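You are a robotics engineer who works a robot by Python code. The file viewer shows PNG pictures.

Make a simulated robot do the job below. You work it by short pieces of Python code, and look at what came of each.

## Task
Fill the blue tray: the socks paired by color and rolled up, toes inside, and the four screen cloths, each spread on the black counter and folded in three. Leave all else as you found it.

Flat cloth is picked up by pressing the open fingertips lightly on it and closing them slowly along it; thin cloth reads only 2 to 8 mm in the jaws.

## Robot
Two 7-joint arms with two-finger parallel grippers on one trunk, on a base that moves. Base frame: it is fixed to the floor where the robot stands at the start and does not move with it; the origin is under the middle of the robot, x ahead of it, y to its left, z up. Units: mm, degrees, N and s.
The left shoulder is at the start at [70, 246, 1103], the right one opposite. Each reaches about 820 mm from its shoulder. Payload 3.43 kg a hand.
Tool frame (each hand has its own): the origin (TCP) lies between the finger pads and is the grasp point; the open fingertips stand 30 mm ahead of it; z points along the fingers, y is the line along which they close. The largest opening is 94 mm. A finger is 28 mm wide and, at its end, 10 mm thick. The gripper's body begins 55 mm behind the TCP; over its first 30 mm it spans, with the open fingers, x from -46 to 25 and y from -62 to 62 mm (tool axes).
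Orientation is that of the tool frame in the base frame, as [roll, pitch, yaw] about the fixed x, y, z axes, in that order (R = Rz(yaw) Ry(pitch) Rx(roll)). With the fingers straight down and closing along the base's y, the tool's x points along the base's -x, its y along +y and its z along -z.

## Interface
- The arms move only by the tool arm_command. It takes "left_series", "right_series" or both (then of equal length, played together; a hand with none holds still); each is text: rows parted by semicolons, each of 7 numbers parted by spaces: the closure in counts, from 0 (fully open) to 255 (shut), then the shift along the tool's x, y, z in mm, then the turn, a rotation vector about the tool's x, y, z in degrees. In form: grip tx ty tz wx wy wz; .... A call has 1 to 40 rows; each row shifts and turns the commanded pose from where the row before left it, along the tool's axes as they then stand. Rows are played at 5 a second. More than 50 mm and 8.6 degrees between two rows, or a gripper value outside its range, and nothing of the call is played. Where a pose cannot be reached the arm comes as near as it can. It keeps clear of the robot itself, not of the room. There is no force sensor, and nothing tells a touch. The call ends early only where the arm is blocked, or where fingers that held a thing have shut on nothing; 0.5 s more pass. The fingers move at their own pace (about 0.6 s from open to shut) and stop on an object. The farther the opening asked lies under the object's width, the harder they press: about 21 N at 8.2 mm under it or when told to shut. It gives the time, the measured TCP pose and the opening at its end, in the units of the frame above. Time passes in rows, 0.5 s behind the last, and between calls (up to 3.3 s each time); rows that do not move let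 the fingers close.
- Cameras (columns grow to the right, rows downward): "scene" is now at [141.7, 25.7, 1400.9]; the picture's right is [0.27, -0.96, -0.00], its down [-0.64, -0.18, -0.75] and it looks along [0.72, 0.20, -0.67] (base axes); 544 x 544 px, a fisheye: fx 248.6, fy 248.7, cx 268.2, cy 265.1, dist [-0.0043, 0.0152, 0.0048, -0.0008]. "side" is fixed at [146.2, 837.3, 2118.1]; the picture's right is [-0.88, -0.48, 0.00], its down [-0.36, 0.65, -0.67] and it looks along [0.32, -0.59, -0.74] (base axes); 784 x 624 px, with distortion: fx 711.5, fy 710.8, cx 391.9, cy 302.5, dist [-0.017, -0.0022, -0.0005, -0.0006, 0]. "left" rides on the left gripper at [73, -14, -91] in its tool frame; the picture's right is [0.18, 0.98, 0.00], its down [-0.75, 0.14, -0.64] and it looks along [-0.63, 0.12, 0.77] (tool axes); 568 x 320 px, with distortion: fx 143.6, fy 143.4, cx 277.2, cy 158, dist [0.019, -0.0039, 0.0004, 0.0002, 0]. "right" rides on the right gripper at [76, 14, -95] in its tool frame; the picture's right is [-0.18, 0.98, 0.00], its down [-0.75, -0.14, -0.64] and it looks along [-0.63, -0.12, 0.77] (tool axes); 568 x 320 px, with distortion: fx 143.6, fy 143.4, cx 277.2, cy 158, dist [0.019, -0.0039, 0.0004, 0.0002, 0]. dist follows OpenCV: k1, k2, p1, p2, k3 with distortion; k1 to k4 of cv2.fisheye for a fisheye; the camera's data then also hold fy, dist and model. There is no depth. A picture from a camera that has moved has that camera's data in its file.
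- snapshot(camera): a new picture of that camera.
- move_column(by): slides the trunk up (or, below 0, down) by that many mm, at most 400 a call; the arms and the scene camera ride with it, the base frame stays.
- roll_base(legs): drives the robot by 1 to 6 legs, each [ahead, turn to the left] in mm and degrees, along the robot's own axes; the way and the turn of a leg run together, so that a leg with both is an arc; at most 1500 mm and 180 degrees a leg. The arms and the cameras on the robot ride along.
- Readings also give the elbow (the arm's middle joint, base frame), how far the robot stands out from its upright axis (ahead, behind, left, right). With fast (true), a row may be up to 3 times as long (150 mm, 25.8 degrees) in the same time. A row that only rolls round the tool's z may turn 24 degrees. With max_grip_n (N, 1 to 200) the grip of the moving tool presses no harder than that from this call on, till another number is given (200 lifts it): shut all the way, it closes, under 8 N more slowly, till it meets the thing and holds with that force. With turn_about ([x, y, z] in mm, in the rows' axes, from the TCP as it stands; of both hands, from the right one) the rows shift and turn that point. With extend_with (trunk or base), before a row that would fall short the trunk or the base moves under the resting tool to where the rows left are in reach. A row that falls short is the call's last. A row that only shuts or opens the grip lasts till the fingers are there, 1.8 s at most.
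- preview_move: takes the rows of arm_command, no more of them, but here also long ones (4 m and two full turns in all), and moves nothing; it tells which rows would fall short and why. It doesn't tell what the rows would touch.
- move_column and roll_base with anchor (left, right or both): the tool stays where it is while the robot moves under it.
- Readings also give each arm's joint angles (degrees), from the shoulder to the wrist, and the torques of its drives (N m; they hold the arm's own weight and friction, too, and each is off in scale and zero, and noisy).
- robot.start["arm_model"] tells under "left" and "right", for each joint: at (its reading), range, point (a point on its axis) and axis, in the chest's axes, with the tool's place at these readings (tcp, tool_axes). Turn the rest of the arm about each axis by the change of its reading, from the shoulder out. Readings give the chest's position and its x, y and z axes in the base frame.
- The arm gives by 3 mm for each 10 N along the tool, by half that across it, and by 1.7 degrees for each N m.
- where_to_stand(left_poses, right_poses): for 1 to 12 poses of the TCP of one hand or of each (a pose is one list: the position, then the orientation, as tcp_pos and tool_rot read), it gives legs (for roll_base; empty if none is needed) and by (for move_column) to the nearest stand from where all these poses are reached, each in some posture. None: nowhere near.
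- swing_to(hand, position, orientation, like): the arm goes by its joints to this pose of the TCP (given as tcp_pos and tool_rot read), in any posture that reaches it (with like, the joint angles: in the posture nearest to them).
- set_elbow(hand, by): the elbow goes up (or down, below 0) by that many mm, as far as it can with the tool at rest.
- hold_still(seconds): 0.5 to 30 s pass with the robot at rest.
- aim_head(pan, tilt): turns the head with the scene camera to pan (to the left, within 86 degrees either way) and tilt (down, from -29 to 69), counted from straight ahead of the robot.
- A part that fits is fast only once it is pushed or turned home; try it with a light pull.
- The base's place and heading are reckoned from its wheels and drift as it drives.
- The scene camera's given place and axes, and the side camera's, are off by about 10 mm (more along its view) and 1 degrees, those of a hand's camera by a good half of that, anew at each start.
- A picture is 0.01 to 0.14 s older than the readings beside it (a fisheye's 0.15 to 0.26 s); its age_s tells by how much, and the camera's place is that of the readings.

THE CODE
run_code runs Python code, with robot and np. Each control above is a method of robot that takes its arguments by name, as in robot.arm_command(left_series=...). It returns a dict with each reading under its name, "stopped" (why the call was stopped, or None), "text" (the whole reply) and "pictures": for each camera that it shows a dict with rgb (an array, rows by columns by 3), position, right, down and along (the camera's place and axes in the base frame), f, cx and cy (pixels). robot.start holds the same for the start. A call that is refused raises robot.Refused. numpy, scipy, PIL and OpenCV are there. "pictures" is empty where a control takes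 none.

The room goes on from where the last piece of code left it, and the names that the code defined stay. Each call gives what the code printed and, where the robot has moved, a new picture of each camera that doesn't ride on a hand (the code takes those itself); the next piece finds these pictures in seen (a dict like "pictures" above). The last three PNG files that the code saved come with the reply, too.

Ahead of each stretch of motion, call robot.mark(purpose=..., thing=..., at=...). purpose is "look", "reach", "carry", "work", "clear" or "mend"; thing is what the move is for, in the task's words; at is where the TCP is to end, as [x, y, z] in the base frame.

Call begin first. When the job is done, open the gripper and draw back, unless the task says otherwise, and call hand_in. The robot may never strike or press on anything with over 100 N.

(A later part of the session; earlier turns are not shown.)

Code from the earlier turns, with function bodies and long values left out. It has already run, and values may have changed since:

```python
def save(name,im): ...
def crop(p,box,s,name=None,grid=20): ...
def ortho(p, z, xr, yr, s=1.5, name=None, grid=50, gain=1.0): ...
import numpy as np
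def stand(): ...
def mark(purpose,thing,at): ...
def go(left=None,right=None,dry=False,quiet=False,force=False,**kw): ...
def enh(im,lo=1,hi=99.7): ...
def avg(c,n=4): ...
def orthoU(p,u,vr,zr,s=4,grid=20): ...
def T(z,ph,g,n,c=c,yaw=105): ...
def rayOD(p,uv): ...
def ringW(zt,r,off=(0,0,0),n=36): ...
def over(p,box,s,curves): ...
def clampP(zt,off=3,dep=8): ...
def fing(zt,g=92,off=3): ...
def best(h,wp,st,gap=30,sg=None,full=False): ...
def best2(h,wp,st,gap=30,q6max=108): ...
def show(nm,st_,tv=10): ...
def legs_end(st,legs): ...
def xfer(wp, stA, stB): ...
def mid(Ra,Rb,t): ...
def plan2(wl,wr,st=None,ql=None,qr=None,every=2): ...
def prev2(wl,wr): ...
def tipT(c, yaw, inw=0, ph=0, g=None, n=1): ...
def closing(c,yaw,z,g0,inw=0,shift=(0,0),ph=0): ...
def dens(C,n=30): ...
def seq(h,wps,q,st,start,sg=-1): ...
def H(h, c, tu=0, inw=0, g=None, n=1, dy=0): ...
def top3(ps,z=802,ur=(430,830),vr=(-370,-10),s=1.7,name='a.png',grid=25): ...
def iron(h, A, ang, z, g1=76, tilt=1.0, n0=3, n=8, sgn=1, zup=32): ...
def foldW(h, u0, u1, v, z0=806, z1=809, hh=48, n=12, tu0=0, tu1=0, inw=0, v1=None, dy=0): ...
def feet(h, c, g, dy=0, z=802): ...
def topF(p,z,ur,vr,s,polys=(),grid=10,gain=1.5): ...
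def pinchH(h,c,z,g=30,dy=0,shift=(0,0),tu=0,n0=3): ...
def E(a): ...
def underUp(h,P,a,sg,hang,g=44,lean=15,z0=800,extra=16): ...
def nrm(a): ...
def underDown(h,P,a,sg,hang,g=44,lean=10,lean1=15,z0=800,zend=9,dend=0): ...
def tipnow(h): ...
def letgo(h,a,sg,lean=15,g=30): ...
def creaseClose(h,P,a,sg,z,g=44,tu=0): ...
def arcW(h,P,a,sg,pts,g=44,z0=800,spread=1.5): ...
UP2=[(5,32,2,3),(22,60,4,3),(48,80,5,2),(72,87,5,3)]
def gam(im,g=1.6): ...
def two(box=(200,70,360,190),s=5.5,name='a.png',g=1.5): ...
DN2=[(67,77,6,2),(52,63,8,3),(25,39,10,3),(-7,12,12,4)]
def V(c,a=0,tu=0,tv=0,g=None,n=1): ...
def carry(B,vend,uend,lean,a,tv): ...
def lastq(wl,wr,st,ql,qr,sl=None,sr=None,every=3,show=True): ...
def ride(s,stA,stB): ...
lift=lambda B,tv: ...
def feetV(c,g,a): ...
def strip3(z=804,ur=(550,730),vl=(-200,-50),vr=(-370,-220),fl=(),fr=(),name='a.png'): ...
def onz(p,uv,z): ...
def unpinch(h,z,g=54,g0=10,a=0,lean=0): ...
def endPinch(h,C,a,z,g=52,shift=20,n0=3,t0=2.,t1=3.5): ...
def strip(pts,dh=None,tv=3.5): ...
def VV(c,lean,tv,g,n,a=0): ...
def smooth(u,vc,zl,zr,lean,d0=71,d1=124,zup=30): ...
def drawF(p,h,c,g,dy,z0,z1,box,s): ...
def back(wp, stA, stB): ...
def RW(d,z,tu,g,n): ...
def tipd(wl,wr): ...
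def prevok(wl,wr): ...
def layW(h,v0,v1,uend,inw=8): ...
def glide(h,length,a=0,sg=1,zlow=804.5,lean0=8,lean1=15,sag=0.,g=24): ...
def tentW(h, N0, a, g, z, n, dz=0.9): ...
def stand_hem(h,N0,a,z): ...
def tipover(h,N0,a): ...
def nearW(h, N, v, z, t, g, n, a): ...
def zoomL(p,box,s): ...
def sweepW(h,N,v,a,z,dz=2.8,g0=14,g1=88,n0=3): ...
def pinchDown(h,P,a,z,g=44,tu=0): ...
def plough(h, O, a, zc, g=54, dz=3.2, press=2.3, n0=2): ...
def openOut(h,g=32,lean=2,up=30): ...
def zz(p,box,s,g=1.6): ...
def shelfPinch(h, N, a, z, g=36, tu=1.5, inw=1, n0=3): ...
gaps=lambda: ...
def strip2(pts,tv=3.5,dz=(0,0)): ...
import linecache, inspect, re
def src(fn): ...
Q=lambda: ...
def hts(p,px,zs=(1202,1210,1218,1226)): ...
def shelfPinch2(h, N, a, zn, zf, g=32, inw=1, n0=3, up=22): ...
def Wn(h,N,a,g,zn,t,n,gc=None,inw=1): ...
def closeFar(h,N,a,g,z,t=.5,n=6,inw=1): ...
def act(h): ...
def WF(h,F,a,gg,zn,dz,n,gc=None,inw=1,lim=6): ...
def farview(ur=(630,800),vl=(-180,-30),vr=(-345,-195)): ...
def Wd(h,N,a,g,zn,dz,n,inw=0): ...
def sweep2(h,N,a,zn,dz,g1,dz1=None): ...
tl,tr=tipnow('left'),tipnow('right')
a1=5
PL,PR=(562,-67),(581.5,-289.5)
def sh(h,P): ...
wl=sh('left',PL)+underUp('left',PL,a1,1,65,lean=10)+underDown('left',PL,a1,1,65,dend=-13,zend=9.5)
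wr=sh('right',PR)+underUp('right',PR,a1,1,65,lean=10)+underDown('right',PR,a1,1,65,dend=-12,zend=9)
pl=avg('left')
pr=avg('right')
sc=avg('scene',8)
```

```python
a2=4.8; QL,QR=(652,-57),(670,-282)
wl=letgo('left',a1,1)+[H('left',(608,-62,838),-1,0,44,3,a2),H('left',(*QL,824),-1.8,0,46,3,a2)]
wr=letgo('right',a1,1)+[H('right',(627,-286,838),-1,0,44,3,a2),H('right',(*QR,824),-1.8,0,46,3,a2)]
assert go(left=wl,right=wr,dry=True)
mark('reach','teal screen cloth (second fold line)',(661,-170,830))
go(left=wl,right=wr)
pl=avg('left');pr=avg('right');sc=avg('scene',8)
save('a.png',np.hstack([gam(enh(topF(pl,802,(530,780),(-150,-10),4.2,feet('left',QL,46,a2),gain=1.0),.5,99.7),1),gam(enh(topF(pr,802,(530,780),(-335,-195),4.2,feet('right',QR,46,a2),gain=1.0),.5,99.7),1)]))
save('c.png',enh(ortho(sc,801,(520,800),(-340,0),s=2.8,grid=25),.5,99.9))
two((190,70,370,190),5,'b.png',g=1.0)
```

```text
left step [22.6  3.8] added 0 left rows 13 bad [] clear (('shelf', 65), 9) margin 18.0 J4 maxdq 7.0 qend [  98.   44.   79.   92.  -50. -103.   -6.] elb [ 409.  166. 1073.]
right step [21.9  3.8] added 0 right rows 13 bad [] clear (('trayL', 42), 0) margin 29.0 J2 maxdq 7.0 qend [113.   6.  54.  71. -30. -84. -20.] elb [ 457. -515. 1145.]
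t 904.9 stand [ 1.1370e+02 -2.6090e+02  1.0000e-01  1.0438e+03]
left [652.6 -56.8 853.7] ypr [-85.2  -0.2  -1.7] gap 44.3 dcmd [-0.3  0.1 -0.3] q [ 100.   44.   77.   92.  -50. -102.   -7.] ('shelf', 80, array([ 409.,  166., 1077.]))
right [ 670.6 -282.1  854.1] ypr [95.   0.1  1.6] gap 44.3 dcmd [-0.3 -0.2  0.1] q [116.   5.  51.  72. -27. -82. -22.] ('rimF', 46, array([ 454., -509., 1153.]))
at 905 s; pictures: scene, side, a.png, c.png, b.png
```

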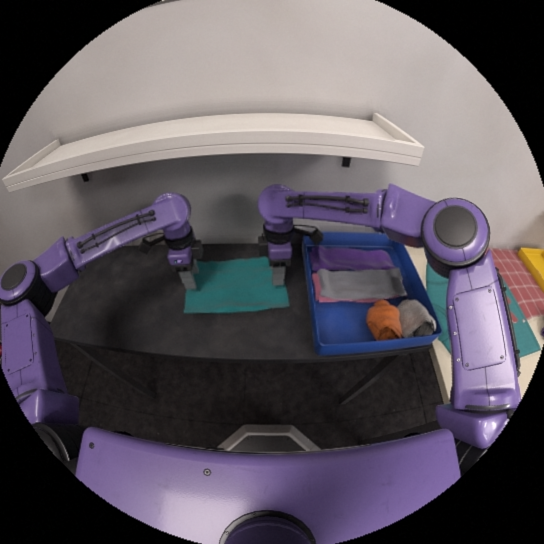

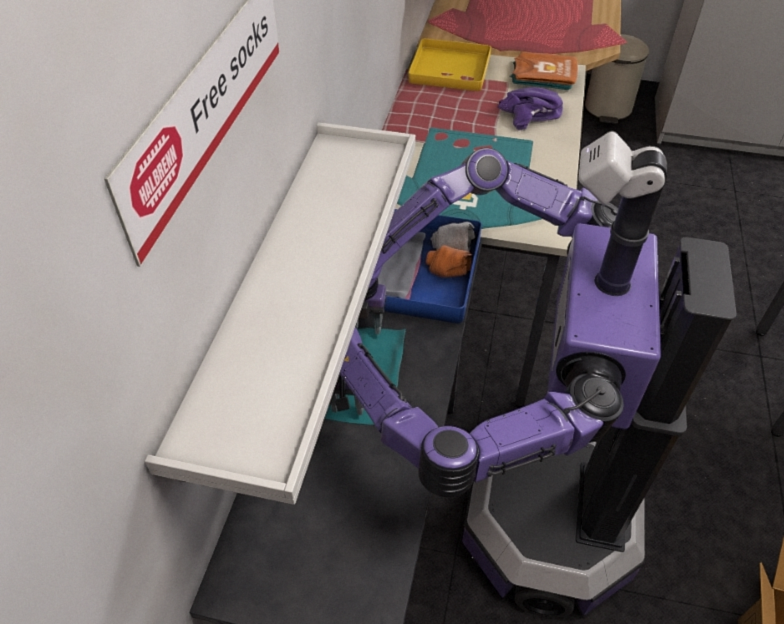

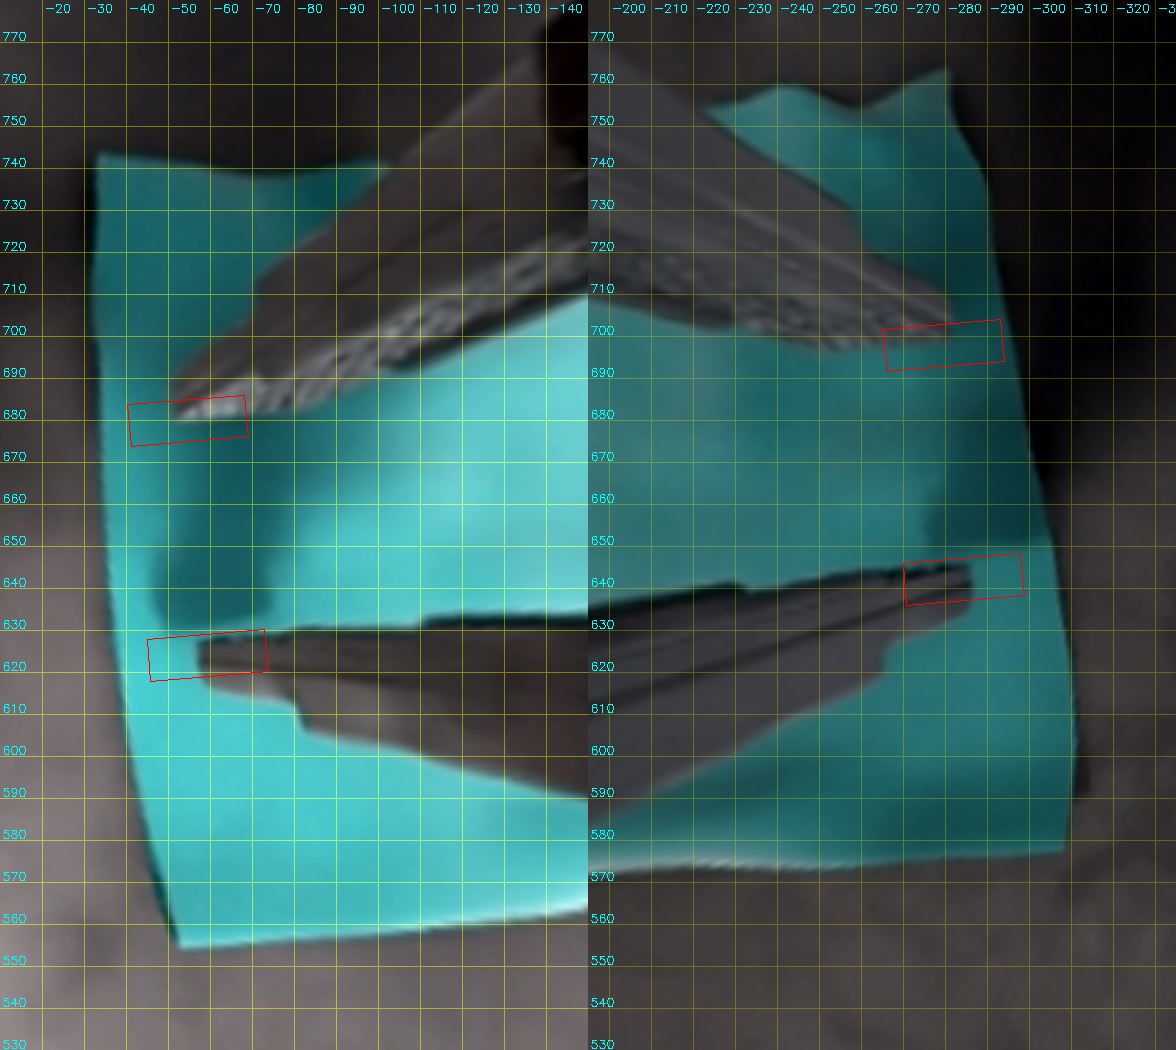

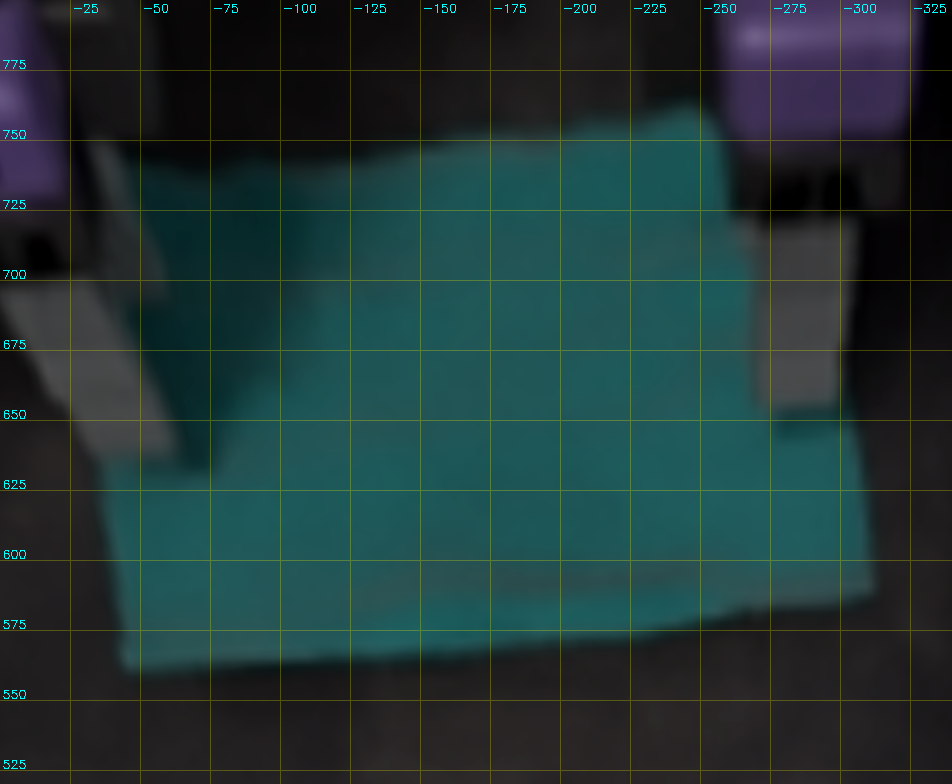

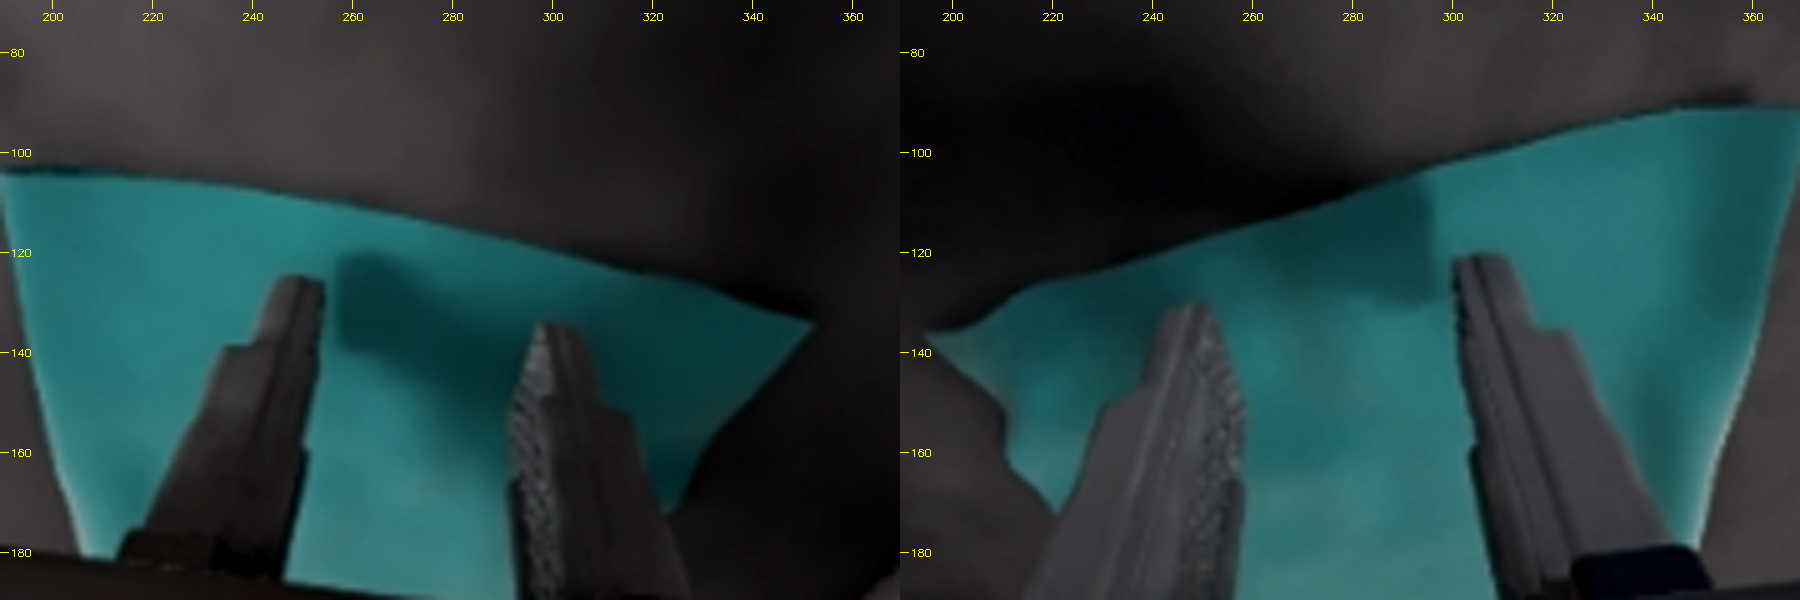

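```python
QL,QR=(651,-56),(672,-280); a2=5.3
wl=pinchDown('left',QL,a2,799.4,46,-1.7)+creaseClose('left',QL,a2,-1,799.4,46,-1.7)
wr=pinchDown('right',QR,a2,800.1,46,-1.7)+creaseClose('right',QR,a2,-1,800.1,46,-1.7)
mark('work','teal screen cloth (second fold)',(646,-170,840))
go(left=wl,right=wr)
print(gaps())
pl=avg('left');pr=avg('right')
two((190,70,370,190),5,'a.png',g=1.0)
print(go(left=arcW('left',QL,a2,-1,UP2+DN2,46),right=arcW('right',QR,a2,-1,UP2+DN2,46),dry=True))
```

```text
t 908.5 stand [ 1.1330e+02 -2.6100e+02  1.0000e-01  1.0437e+03]
left [630.3 -57.8 832.7] ypr [-84.8   0.1  -1.5] gap 6.2 dcmd [0.3 0.2 1.1] q [  98.   47.   77.   98.  -54. -100.   -4.] ('top', 84, array([ 399.,  179., 1067.]))
right [ 651.4 -281.4  832.7] ypr [95.1  0.2  1.8] gap 5.9 dcmd [0.4 0.5 0.4] q [116.   6.  50.  77. -30. -77. -21.] ('trayL', 56, array([ 453., -514., 1154.]))
[6.2, 5.9]
left step [16.7  0.7] added 0 left rows 23 bad [] clear (('rimF', 23), 8) margin 32.0 J4 maxdq 3.0 qend [ 103.   40.   69.   85.  -37. -105.  -10.] elb [ 419.  149. 1087.]
right step [16.7  0.7] added 0 right rows 23 bad [] clear (('rimF', 18), 9) margin 24.0 J2 maxdq 4.0 qend [111.   1.  49.  61. -14. -94. -24.] elb [ 461. -488. 1129.]
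True
at 909 s; pictures: scene, side, a.png
```

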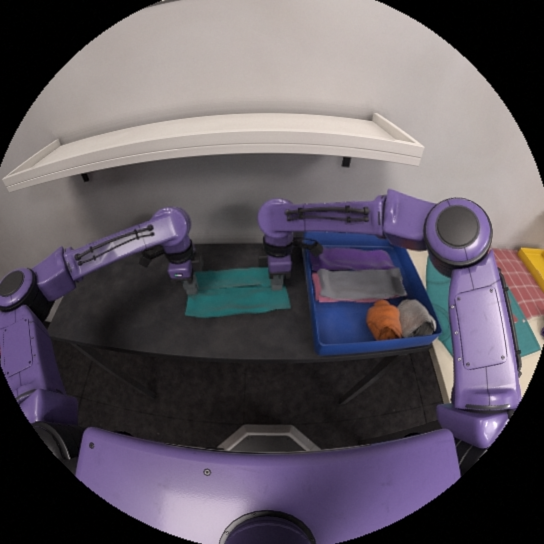

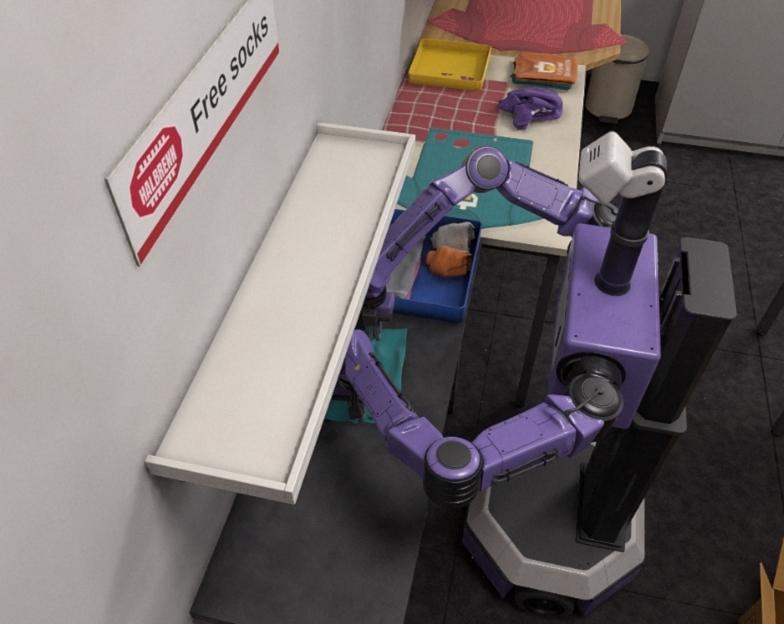

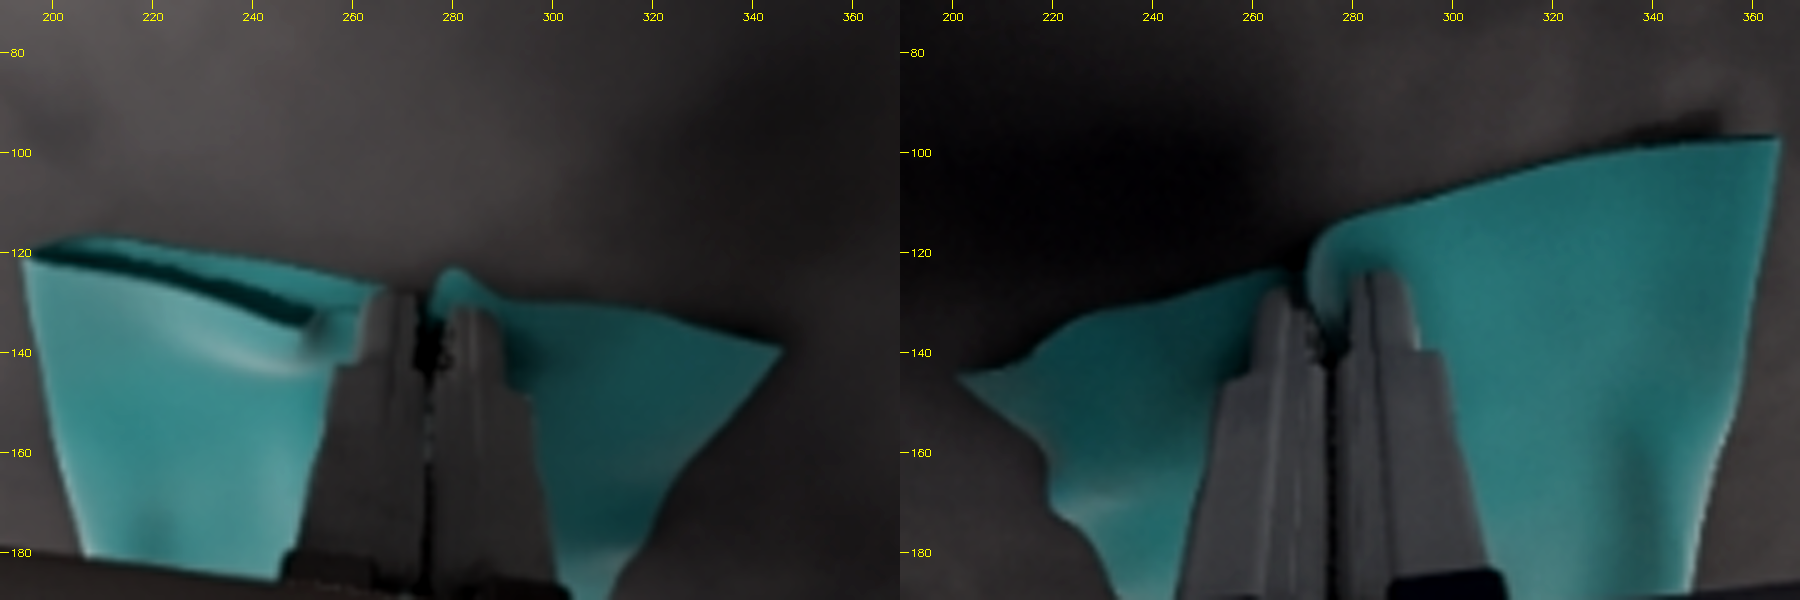

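```python
pl=avg('left',10);pr=avg('right',10);sc=avg('scene',10)
save('a.png',np.hstack([gam(enh(topF(pl,802,(535,730),(-150,-10),5.5,gain=1.0),.5,99.7),.9),gam(enh(topF(pr,802,(535,730),(-335,-195),5.5,gain=1.0),.5,99.7),.9)]))
save('c.png',gam(enh(crop(sc,(175,255,300,325),12),.5,99.9),.9))
save('b.png',np.hstack([zz(pl,(225,105,315,170),10,.8),zz(pr,(235,105,325,170),10,.8)]))
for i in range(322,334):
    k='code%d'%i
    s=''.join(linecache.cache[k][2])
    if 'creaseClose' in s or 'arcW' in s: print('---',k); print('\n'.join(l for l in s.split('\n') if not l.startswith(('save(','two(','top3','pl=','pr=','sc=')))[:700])
```

```text
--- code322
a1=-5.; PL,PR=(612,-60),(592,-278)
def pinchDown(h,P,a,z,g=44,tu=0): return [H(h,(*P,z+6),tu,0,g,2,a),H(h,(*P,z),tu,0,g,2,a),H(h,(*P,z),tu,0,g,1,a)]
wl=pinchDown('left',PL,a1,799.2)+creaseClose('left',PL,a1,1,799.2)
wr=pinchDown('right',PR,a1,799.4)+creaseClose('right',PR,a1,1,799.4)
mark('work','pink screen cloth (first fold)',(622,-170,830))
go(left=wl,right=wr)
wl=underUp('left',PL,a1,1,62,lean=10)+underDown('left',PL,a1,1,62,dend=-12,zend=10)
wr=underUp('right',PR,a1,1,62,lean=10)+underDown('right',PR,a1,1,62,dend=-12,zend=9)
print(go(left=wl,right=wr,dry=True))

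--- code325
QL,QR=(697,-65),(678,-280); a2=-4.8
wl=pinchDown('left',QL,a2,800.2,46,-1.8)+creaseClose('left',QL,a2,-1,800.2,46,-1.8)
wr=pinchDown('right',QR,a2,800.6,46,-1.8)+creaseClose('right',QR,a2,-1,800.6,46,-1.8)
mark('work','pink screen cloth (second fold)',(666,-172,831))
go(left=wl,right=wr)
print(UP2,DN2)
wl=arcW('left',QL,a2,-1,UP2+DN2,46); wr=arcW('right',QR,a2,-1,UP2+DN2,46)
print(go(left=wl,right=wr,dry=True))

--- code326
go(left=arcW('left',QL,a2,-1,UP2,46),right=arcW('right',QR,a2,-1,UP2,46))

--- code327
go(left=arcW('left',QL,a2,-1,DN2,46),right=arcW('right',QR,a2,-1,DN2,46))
at 909 s; pictures: a.png, c.png, b.png
```

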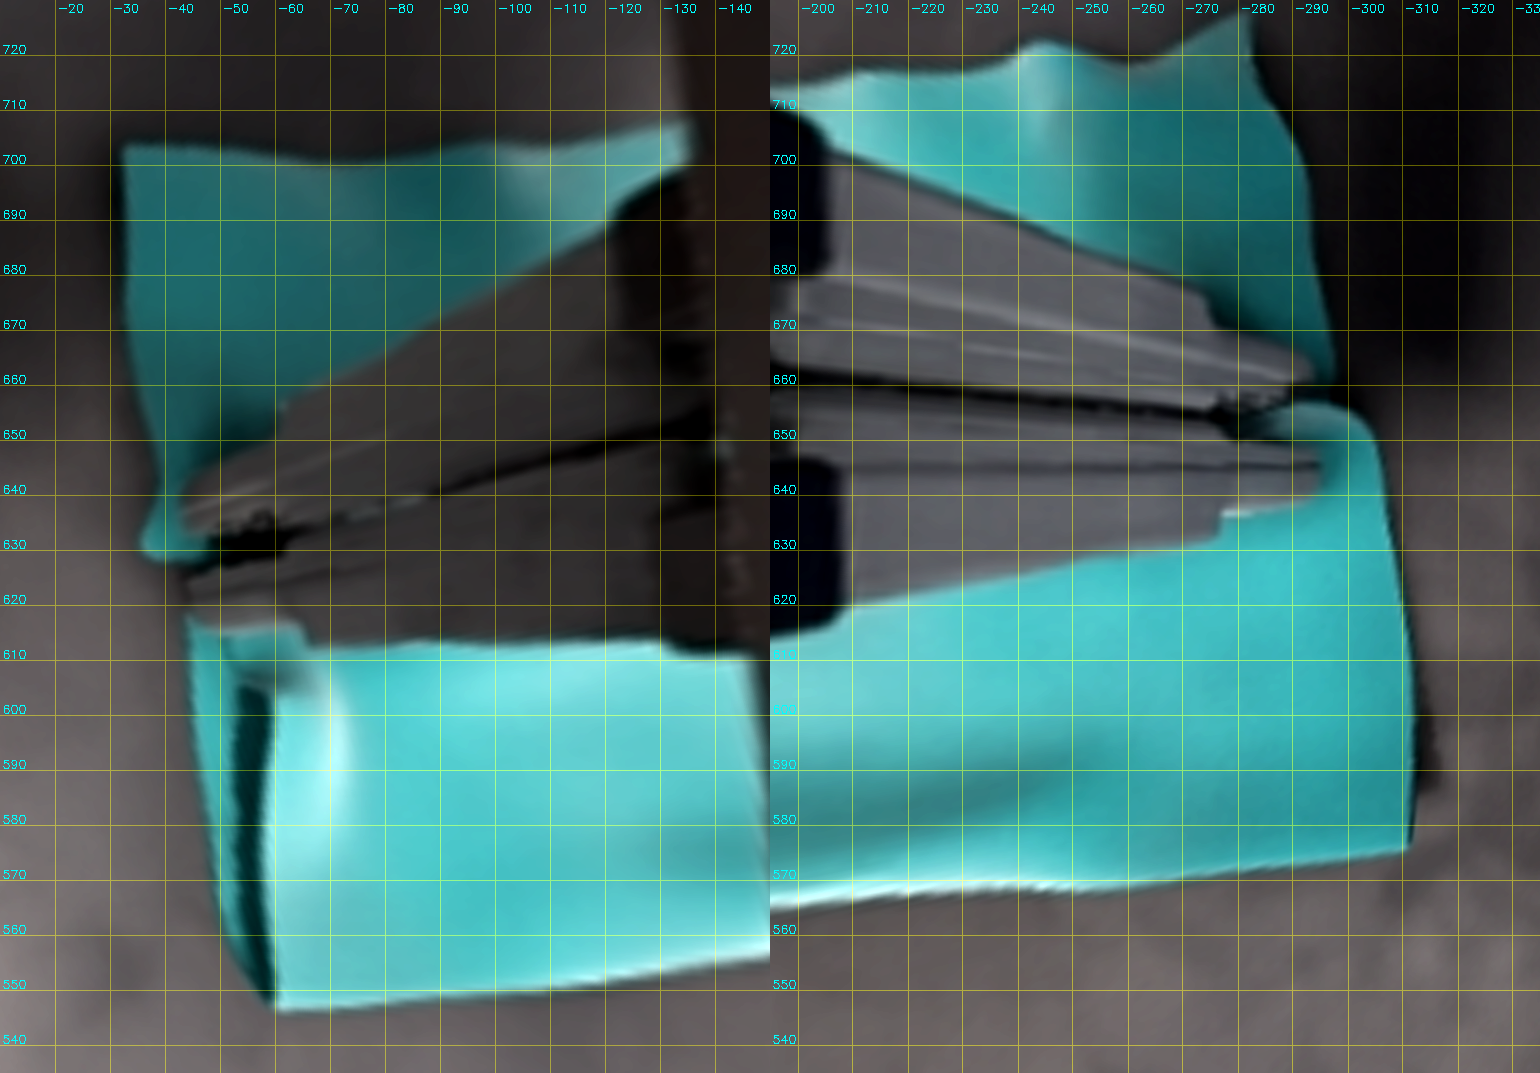

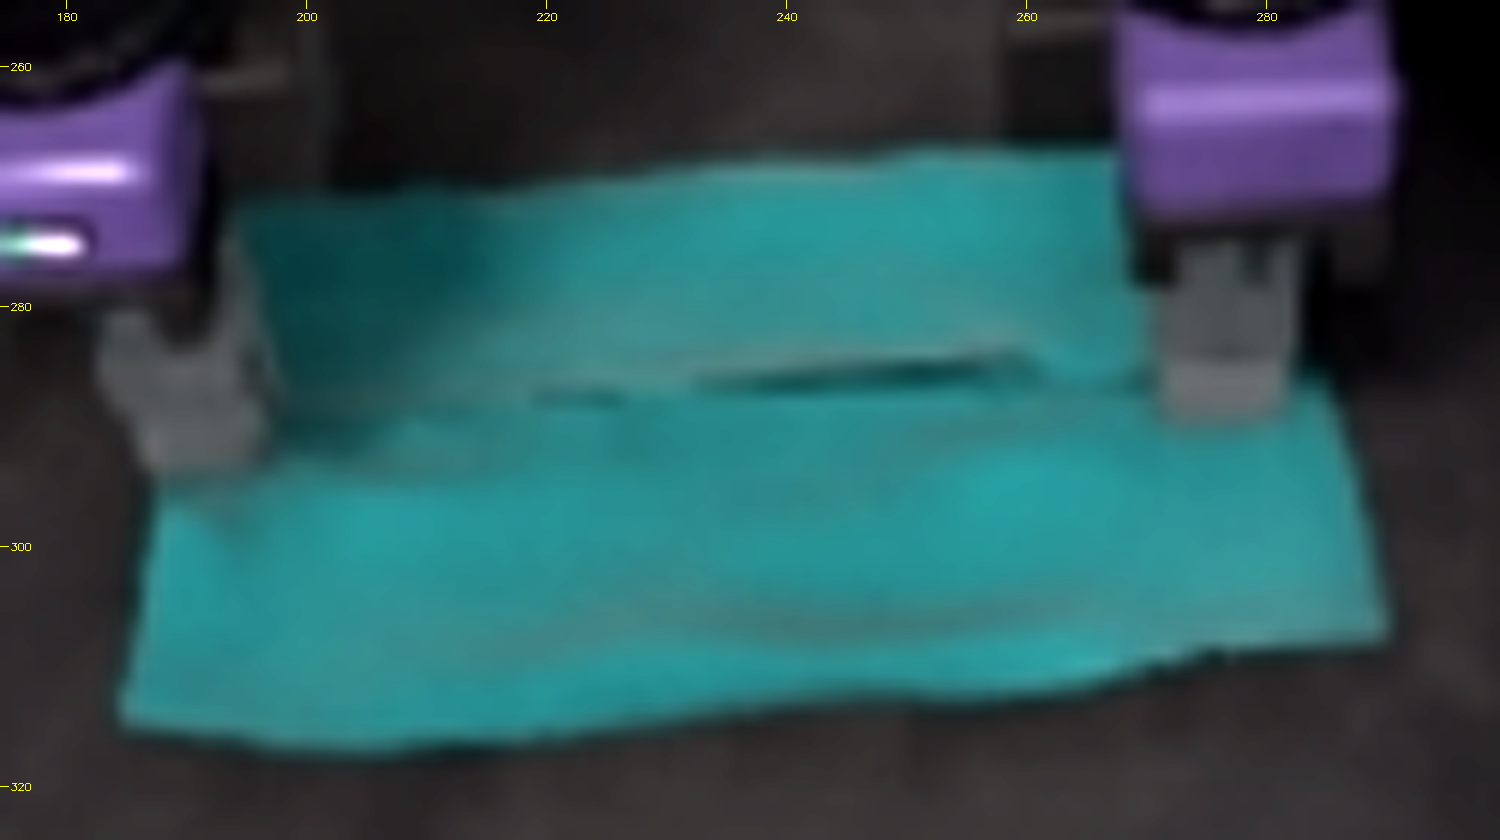

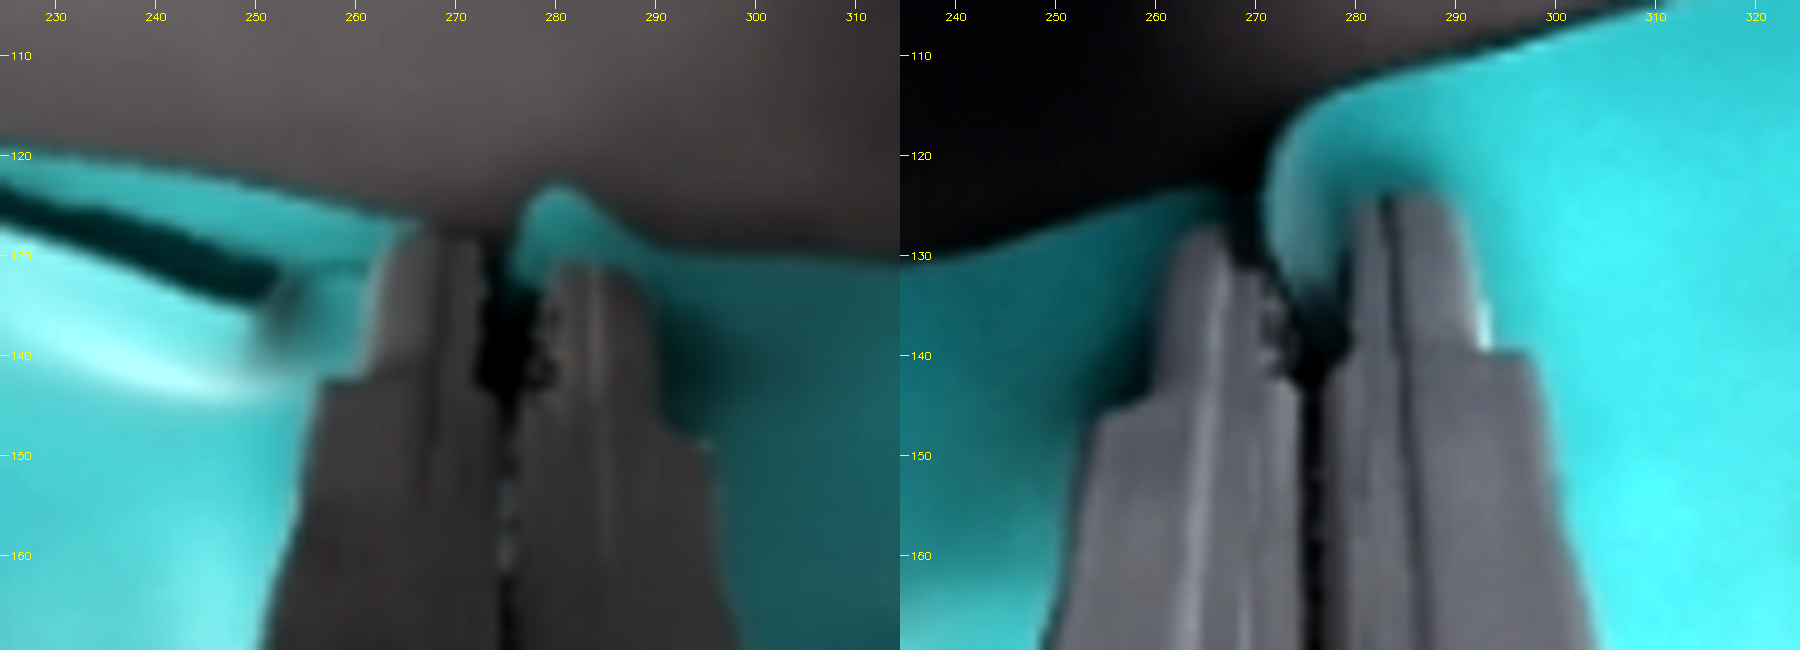

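```python
go(left=arcW('left',QL,a2,-1,UP2,46),right=arcW('right',QR,a2,-1,UP2,46))
print(gaps())
pl=avg('left',6);pr=avg('right',6);sc=avg('scene',8)
two((200,60,360,190),5.5,'a.png',g=.9)
save('b.png',np.hstack([topF(pl,801,(510,680),(-150,-10),5,gain=1.5),topF(pr,801,(510,680),(-330,-190),5,gain=1.5)]))
save('c.png',enh(crop(sc,(165,260,305,340),10),.5,99.9))
```

```text
t 911.5 stand [ 1.1350e+02 -2.6100e+02  1.0000e-01  1.0442e+03]
left [559.5 -62.4 916.7] ypr [-84.7  -0.1  -4.8] gap 1.9 dcmd [-0.3  0.5 -0.2] q [ 111.   54.   76.  112.  -37. -111.    8.] ('rimF', 24, array([ 367.,  202., 1107.]))
right [ 581.4 -289.2  917.2] ypr [95.4  0.2  5.1] gap 4.3 dcmd [0.3 0.7 0.3] q [130.  13.  53.  93. -20. -84. -14.] ('rimF', 17, array([ 416., -548., 1215.]))
[1.9, 4.3]
at 912 s; pictures: scene, side, a.png, b.png, c.png
```

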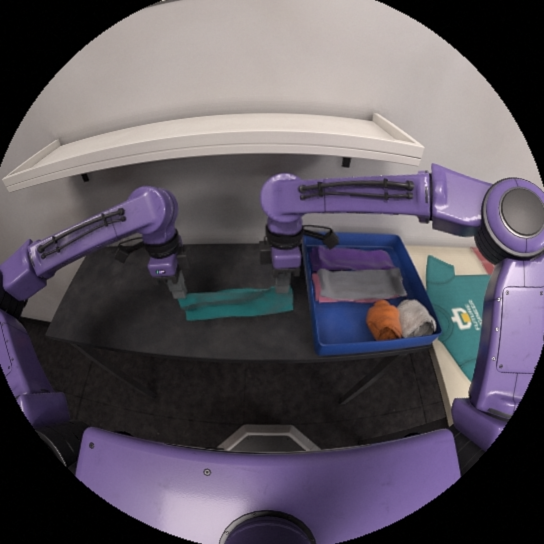

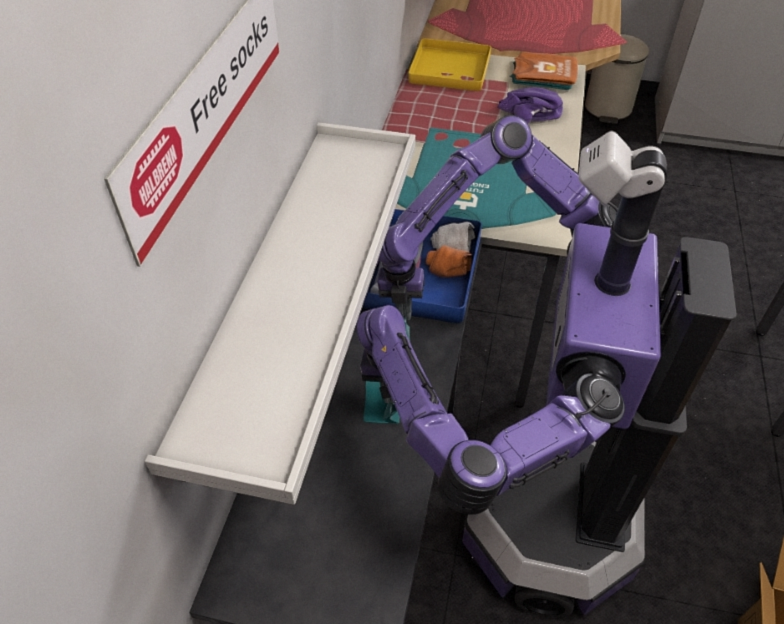

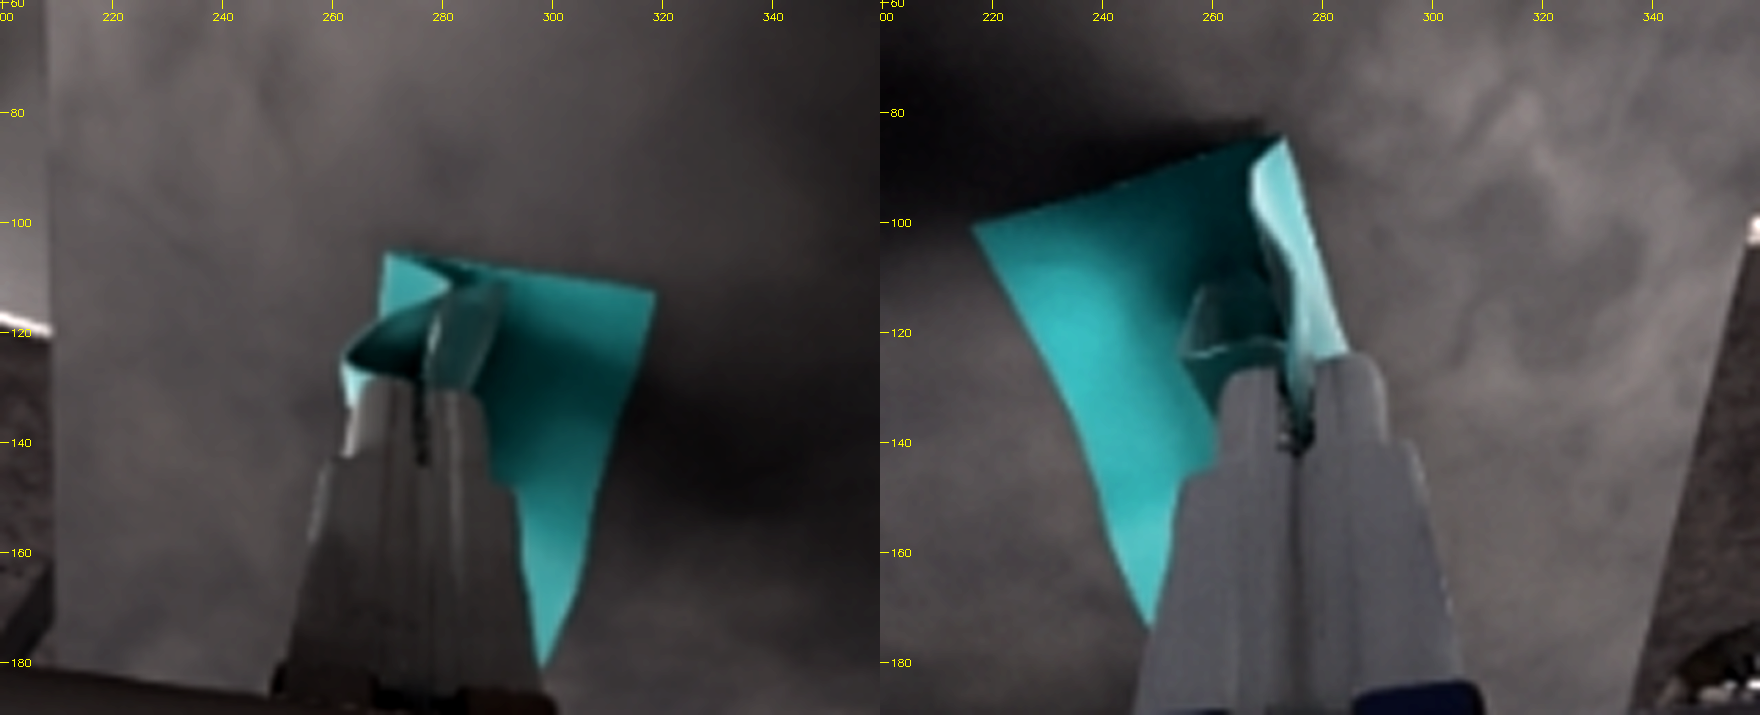

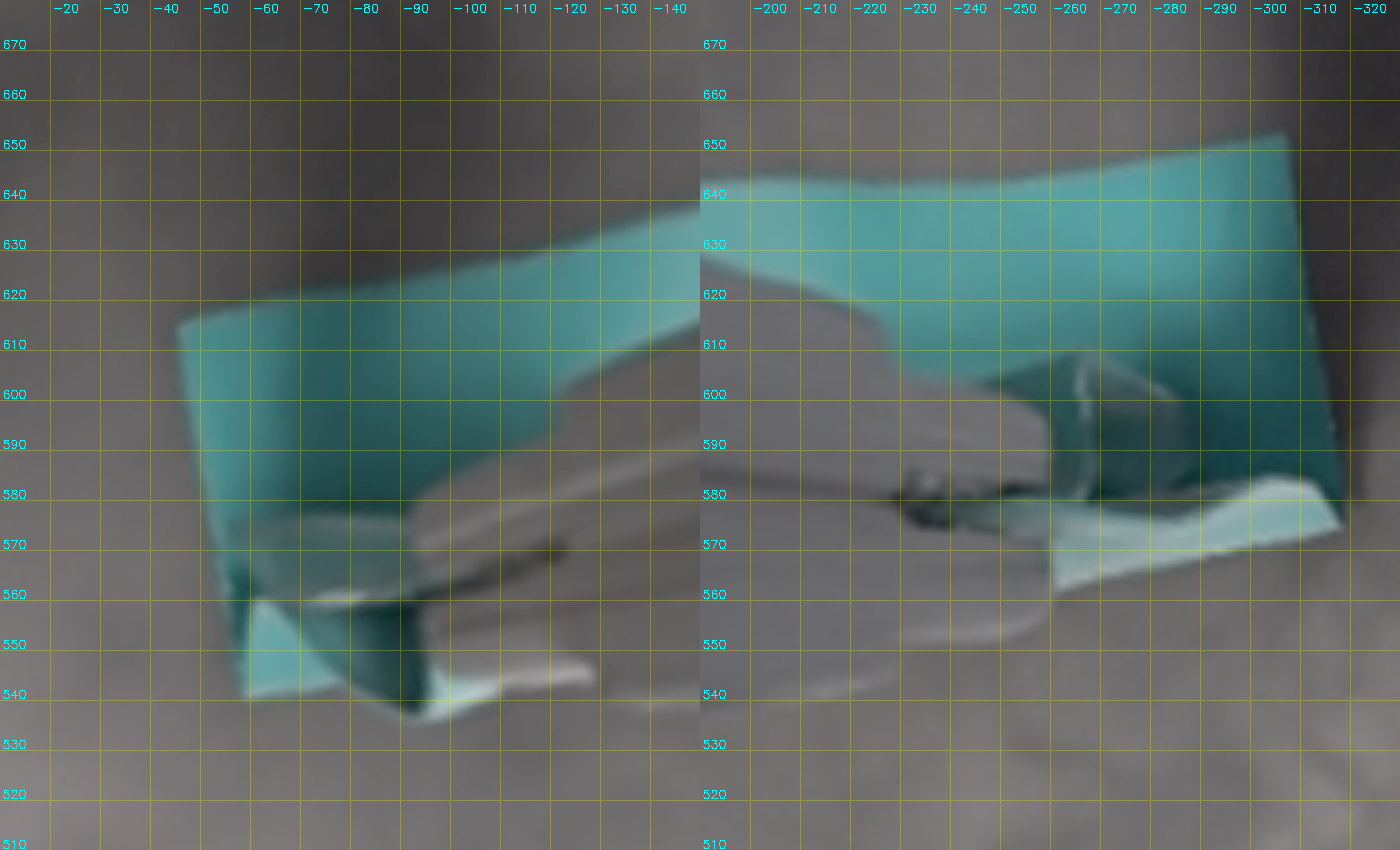

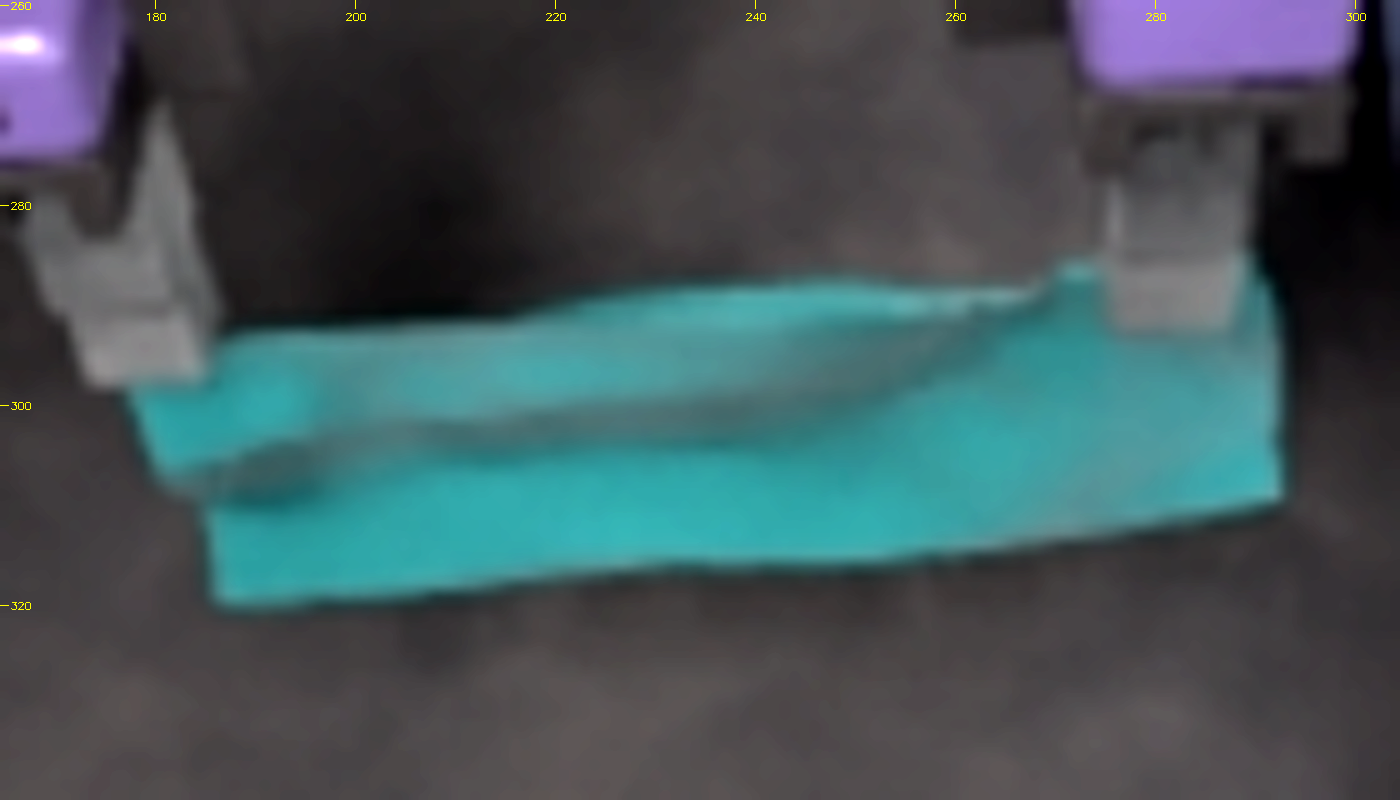

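```python
def arcU(h,pts,v0,u0,a=a2):
    # pts: (u, z over the counter, lean toward the robot, rows); the line runs along E(a) through (u0,v0)
    return [H(h,(u,v0+(u-u0)*np.tan(np.radians(a)),800+z),-t,0,0,n,a) for u,z,t,n in pts]
tl,tr=tipnow('left'),tipnow('right'); print(tl,tr)
LP=[(536,94,7,3),(533,82,13,3),(541,70,16,2),(563,62,15,3),(591,40,13,3),(619,12,12,4)]
RP=[(567,86,7,3),(566,78,13,3),(574,68,16,2),(595,60,15,3),(622,39,13,3),(649,12,12,4)]
wl=arcU('left',LP,tl[1]-.7,tl[0]); wr=arcU('right',RP,tr[1]+.7,tr[0])
print(tipd(wl,wr)); _=lastq(wl,wr,stand(),*Q(),every=2)
assert go(left=wl,right=wr,dry=True)
go(left=wl[:2],right=wr[:2])
print(gaps())
pl=avg('left',6);pr=avg('right',6);sc=avg('scene',8)
two((200,60,360,190),5.5,'a.png',g=.8)
save('b.png',np.hstack([topF(pl,801,(490,660),(-150,-10),5,gain=1.7),topF(pr,801,(490,660),(-330,-190),5,gain=1.7)]))
save('c.png',enh(crop(sc,(165,260,305,340),10),.5,99.9))
```

```text
[557.26332249 -63.18924817 887.        ] [ 578.54043425 -290.17642227  887.        ]
[228, 227, 227, 227, 227, 227, 227, 227, 227, 227, 227, 227, 227, 227, 227, 227, 227, 227]
0 [553. -64. 919.] (array([ 111,   54,   77,  113,  -36, -112,    9]), ('rimF', 24)) | [ 578. -290.  917.] (array([130,  13,  54,  94, -21, -85, -13]), ('rimF', 18)) 112
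2 [540. -66. 924.] (array([ 112,   55,   77,  115,  -33, -113,   11]), ('rimF', 25)) | [ 571. -290.  916.] (array([129,  14,  55,  94, -20, -86, -12]), ('rimF', 20)) 111
4 [540. -66. 917.] (array([ 111,   53,   76,  112,  -30, -114,   10]), ('rimF', 27)) | [ 572. -290.  911.] (array([126,  13,  55,  91, -17, -90, -12]), ('rimF', 26)) 111
6 [543. -65. 905.] (array([ 108,   52,   77,  109,  -28, -116,    9]), ('rimF', 36)) | [ 576. -290.  902.] (array([123,  12,  55,  87, -14, -94, -12]), ('rimF', 31)) 111
8 [556. -64. 896.] (array([ 105,   51,   78,  105,  -28, -117,    8]), ('rimF', 44)) | [ 588. -289.  894.] (array([121,  10,  55,  83, -13, -96, -14]), ('rimF', 33)) 111
10 [571. -63. 891.] (array([ 103,   49,   79,  102,  -30, -118,    7]), ('shelf', 49)) | [ 603. -287.  889.] (array([119,   9,  55,  79, -13, -96, -15]), ('rimF', 33)) 111
12 [589. -61. 877.] (array([ 100,   48,   81,   99,  -34, -116,    4]), ('shelf', 61)) | [ 620. -286.  876.] (array([117,   7,  54,  75, -15, -95, -17]), ('rimF', 40)) 111
14 [606. -59. 861.] (array([  96,   46,   83,   95,  -37, -116,    2]), ('shelf', 76)) | [ 637. -284.  861.] (array([114,   5,  53,  71, -16, -94, -20]), ('rimF', 46)) 111
16 [621. -58. 846.] (array([  92,   45,   85,   91,  -40, -116,    0]), ('top', 86)) | [ 651. -283.  846.] (array([112,   3,  52,  66, -17, -94, -22]), ('rimF', 56)) 111
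17 [625. -58. 841.] (array([  92,   44,   85,   90,  -41, -115,   -1]), ('top', 82)) | [ 655. -282.  841.] (array([110,   3,  53,  65, -18, -94, -22]), ('trayL', 59)) 111
left step [12.5  2. ] added 0 left rows 18 bad [] clear (('rimF', 24), 0) margin 29.0 J4 maxdq 2.0 qend [  92.   44.   85.   90.  -41. -115.   -1.] elb [ 412.  166. 1050.]
right step [11.9  2. ] added 0 right rows 18 bad [] clear (('rimF', 18), 0) margin 26.0 J2 maxdq 3.0 qend [110.   3.  53.  65. -18. -94. -22.] elb [ 462. -499. 1128.]
t 913.4 stand [ 1.1380e+02 -2.6110e+02  1.0000e-01  1.0436e+03]
left [539.7 -64.9 910.7] ypr [-84.7  -0.2 -12.8] gap 1.9 dcmd [ 0.   0.6 -0.5] q [ 111.   53.   75.  111.  -29. -115.    9.] ('rimF', 31, array([ 370.,  199., 1106.]))
right [ 573.7 -289.5  907.2] ypr [95.2 -0.  13.1] gap 4.1 dcmd [ 0.9  0.5 -0. ] q [127.  11.  53.  89. -13. -91. -14.] ('rimF', 27, array([ 426., -540., 1202.]))
[1.9, 4.1]
at 914 s; pictures: scene, side, a.png, b.png, c.png
```

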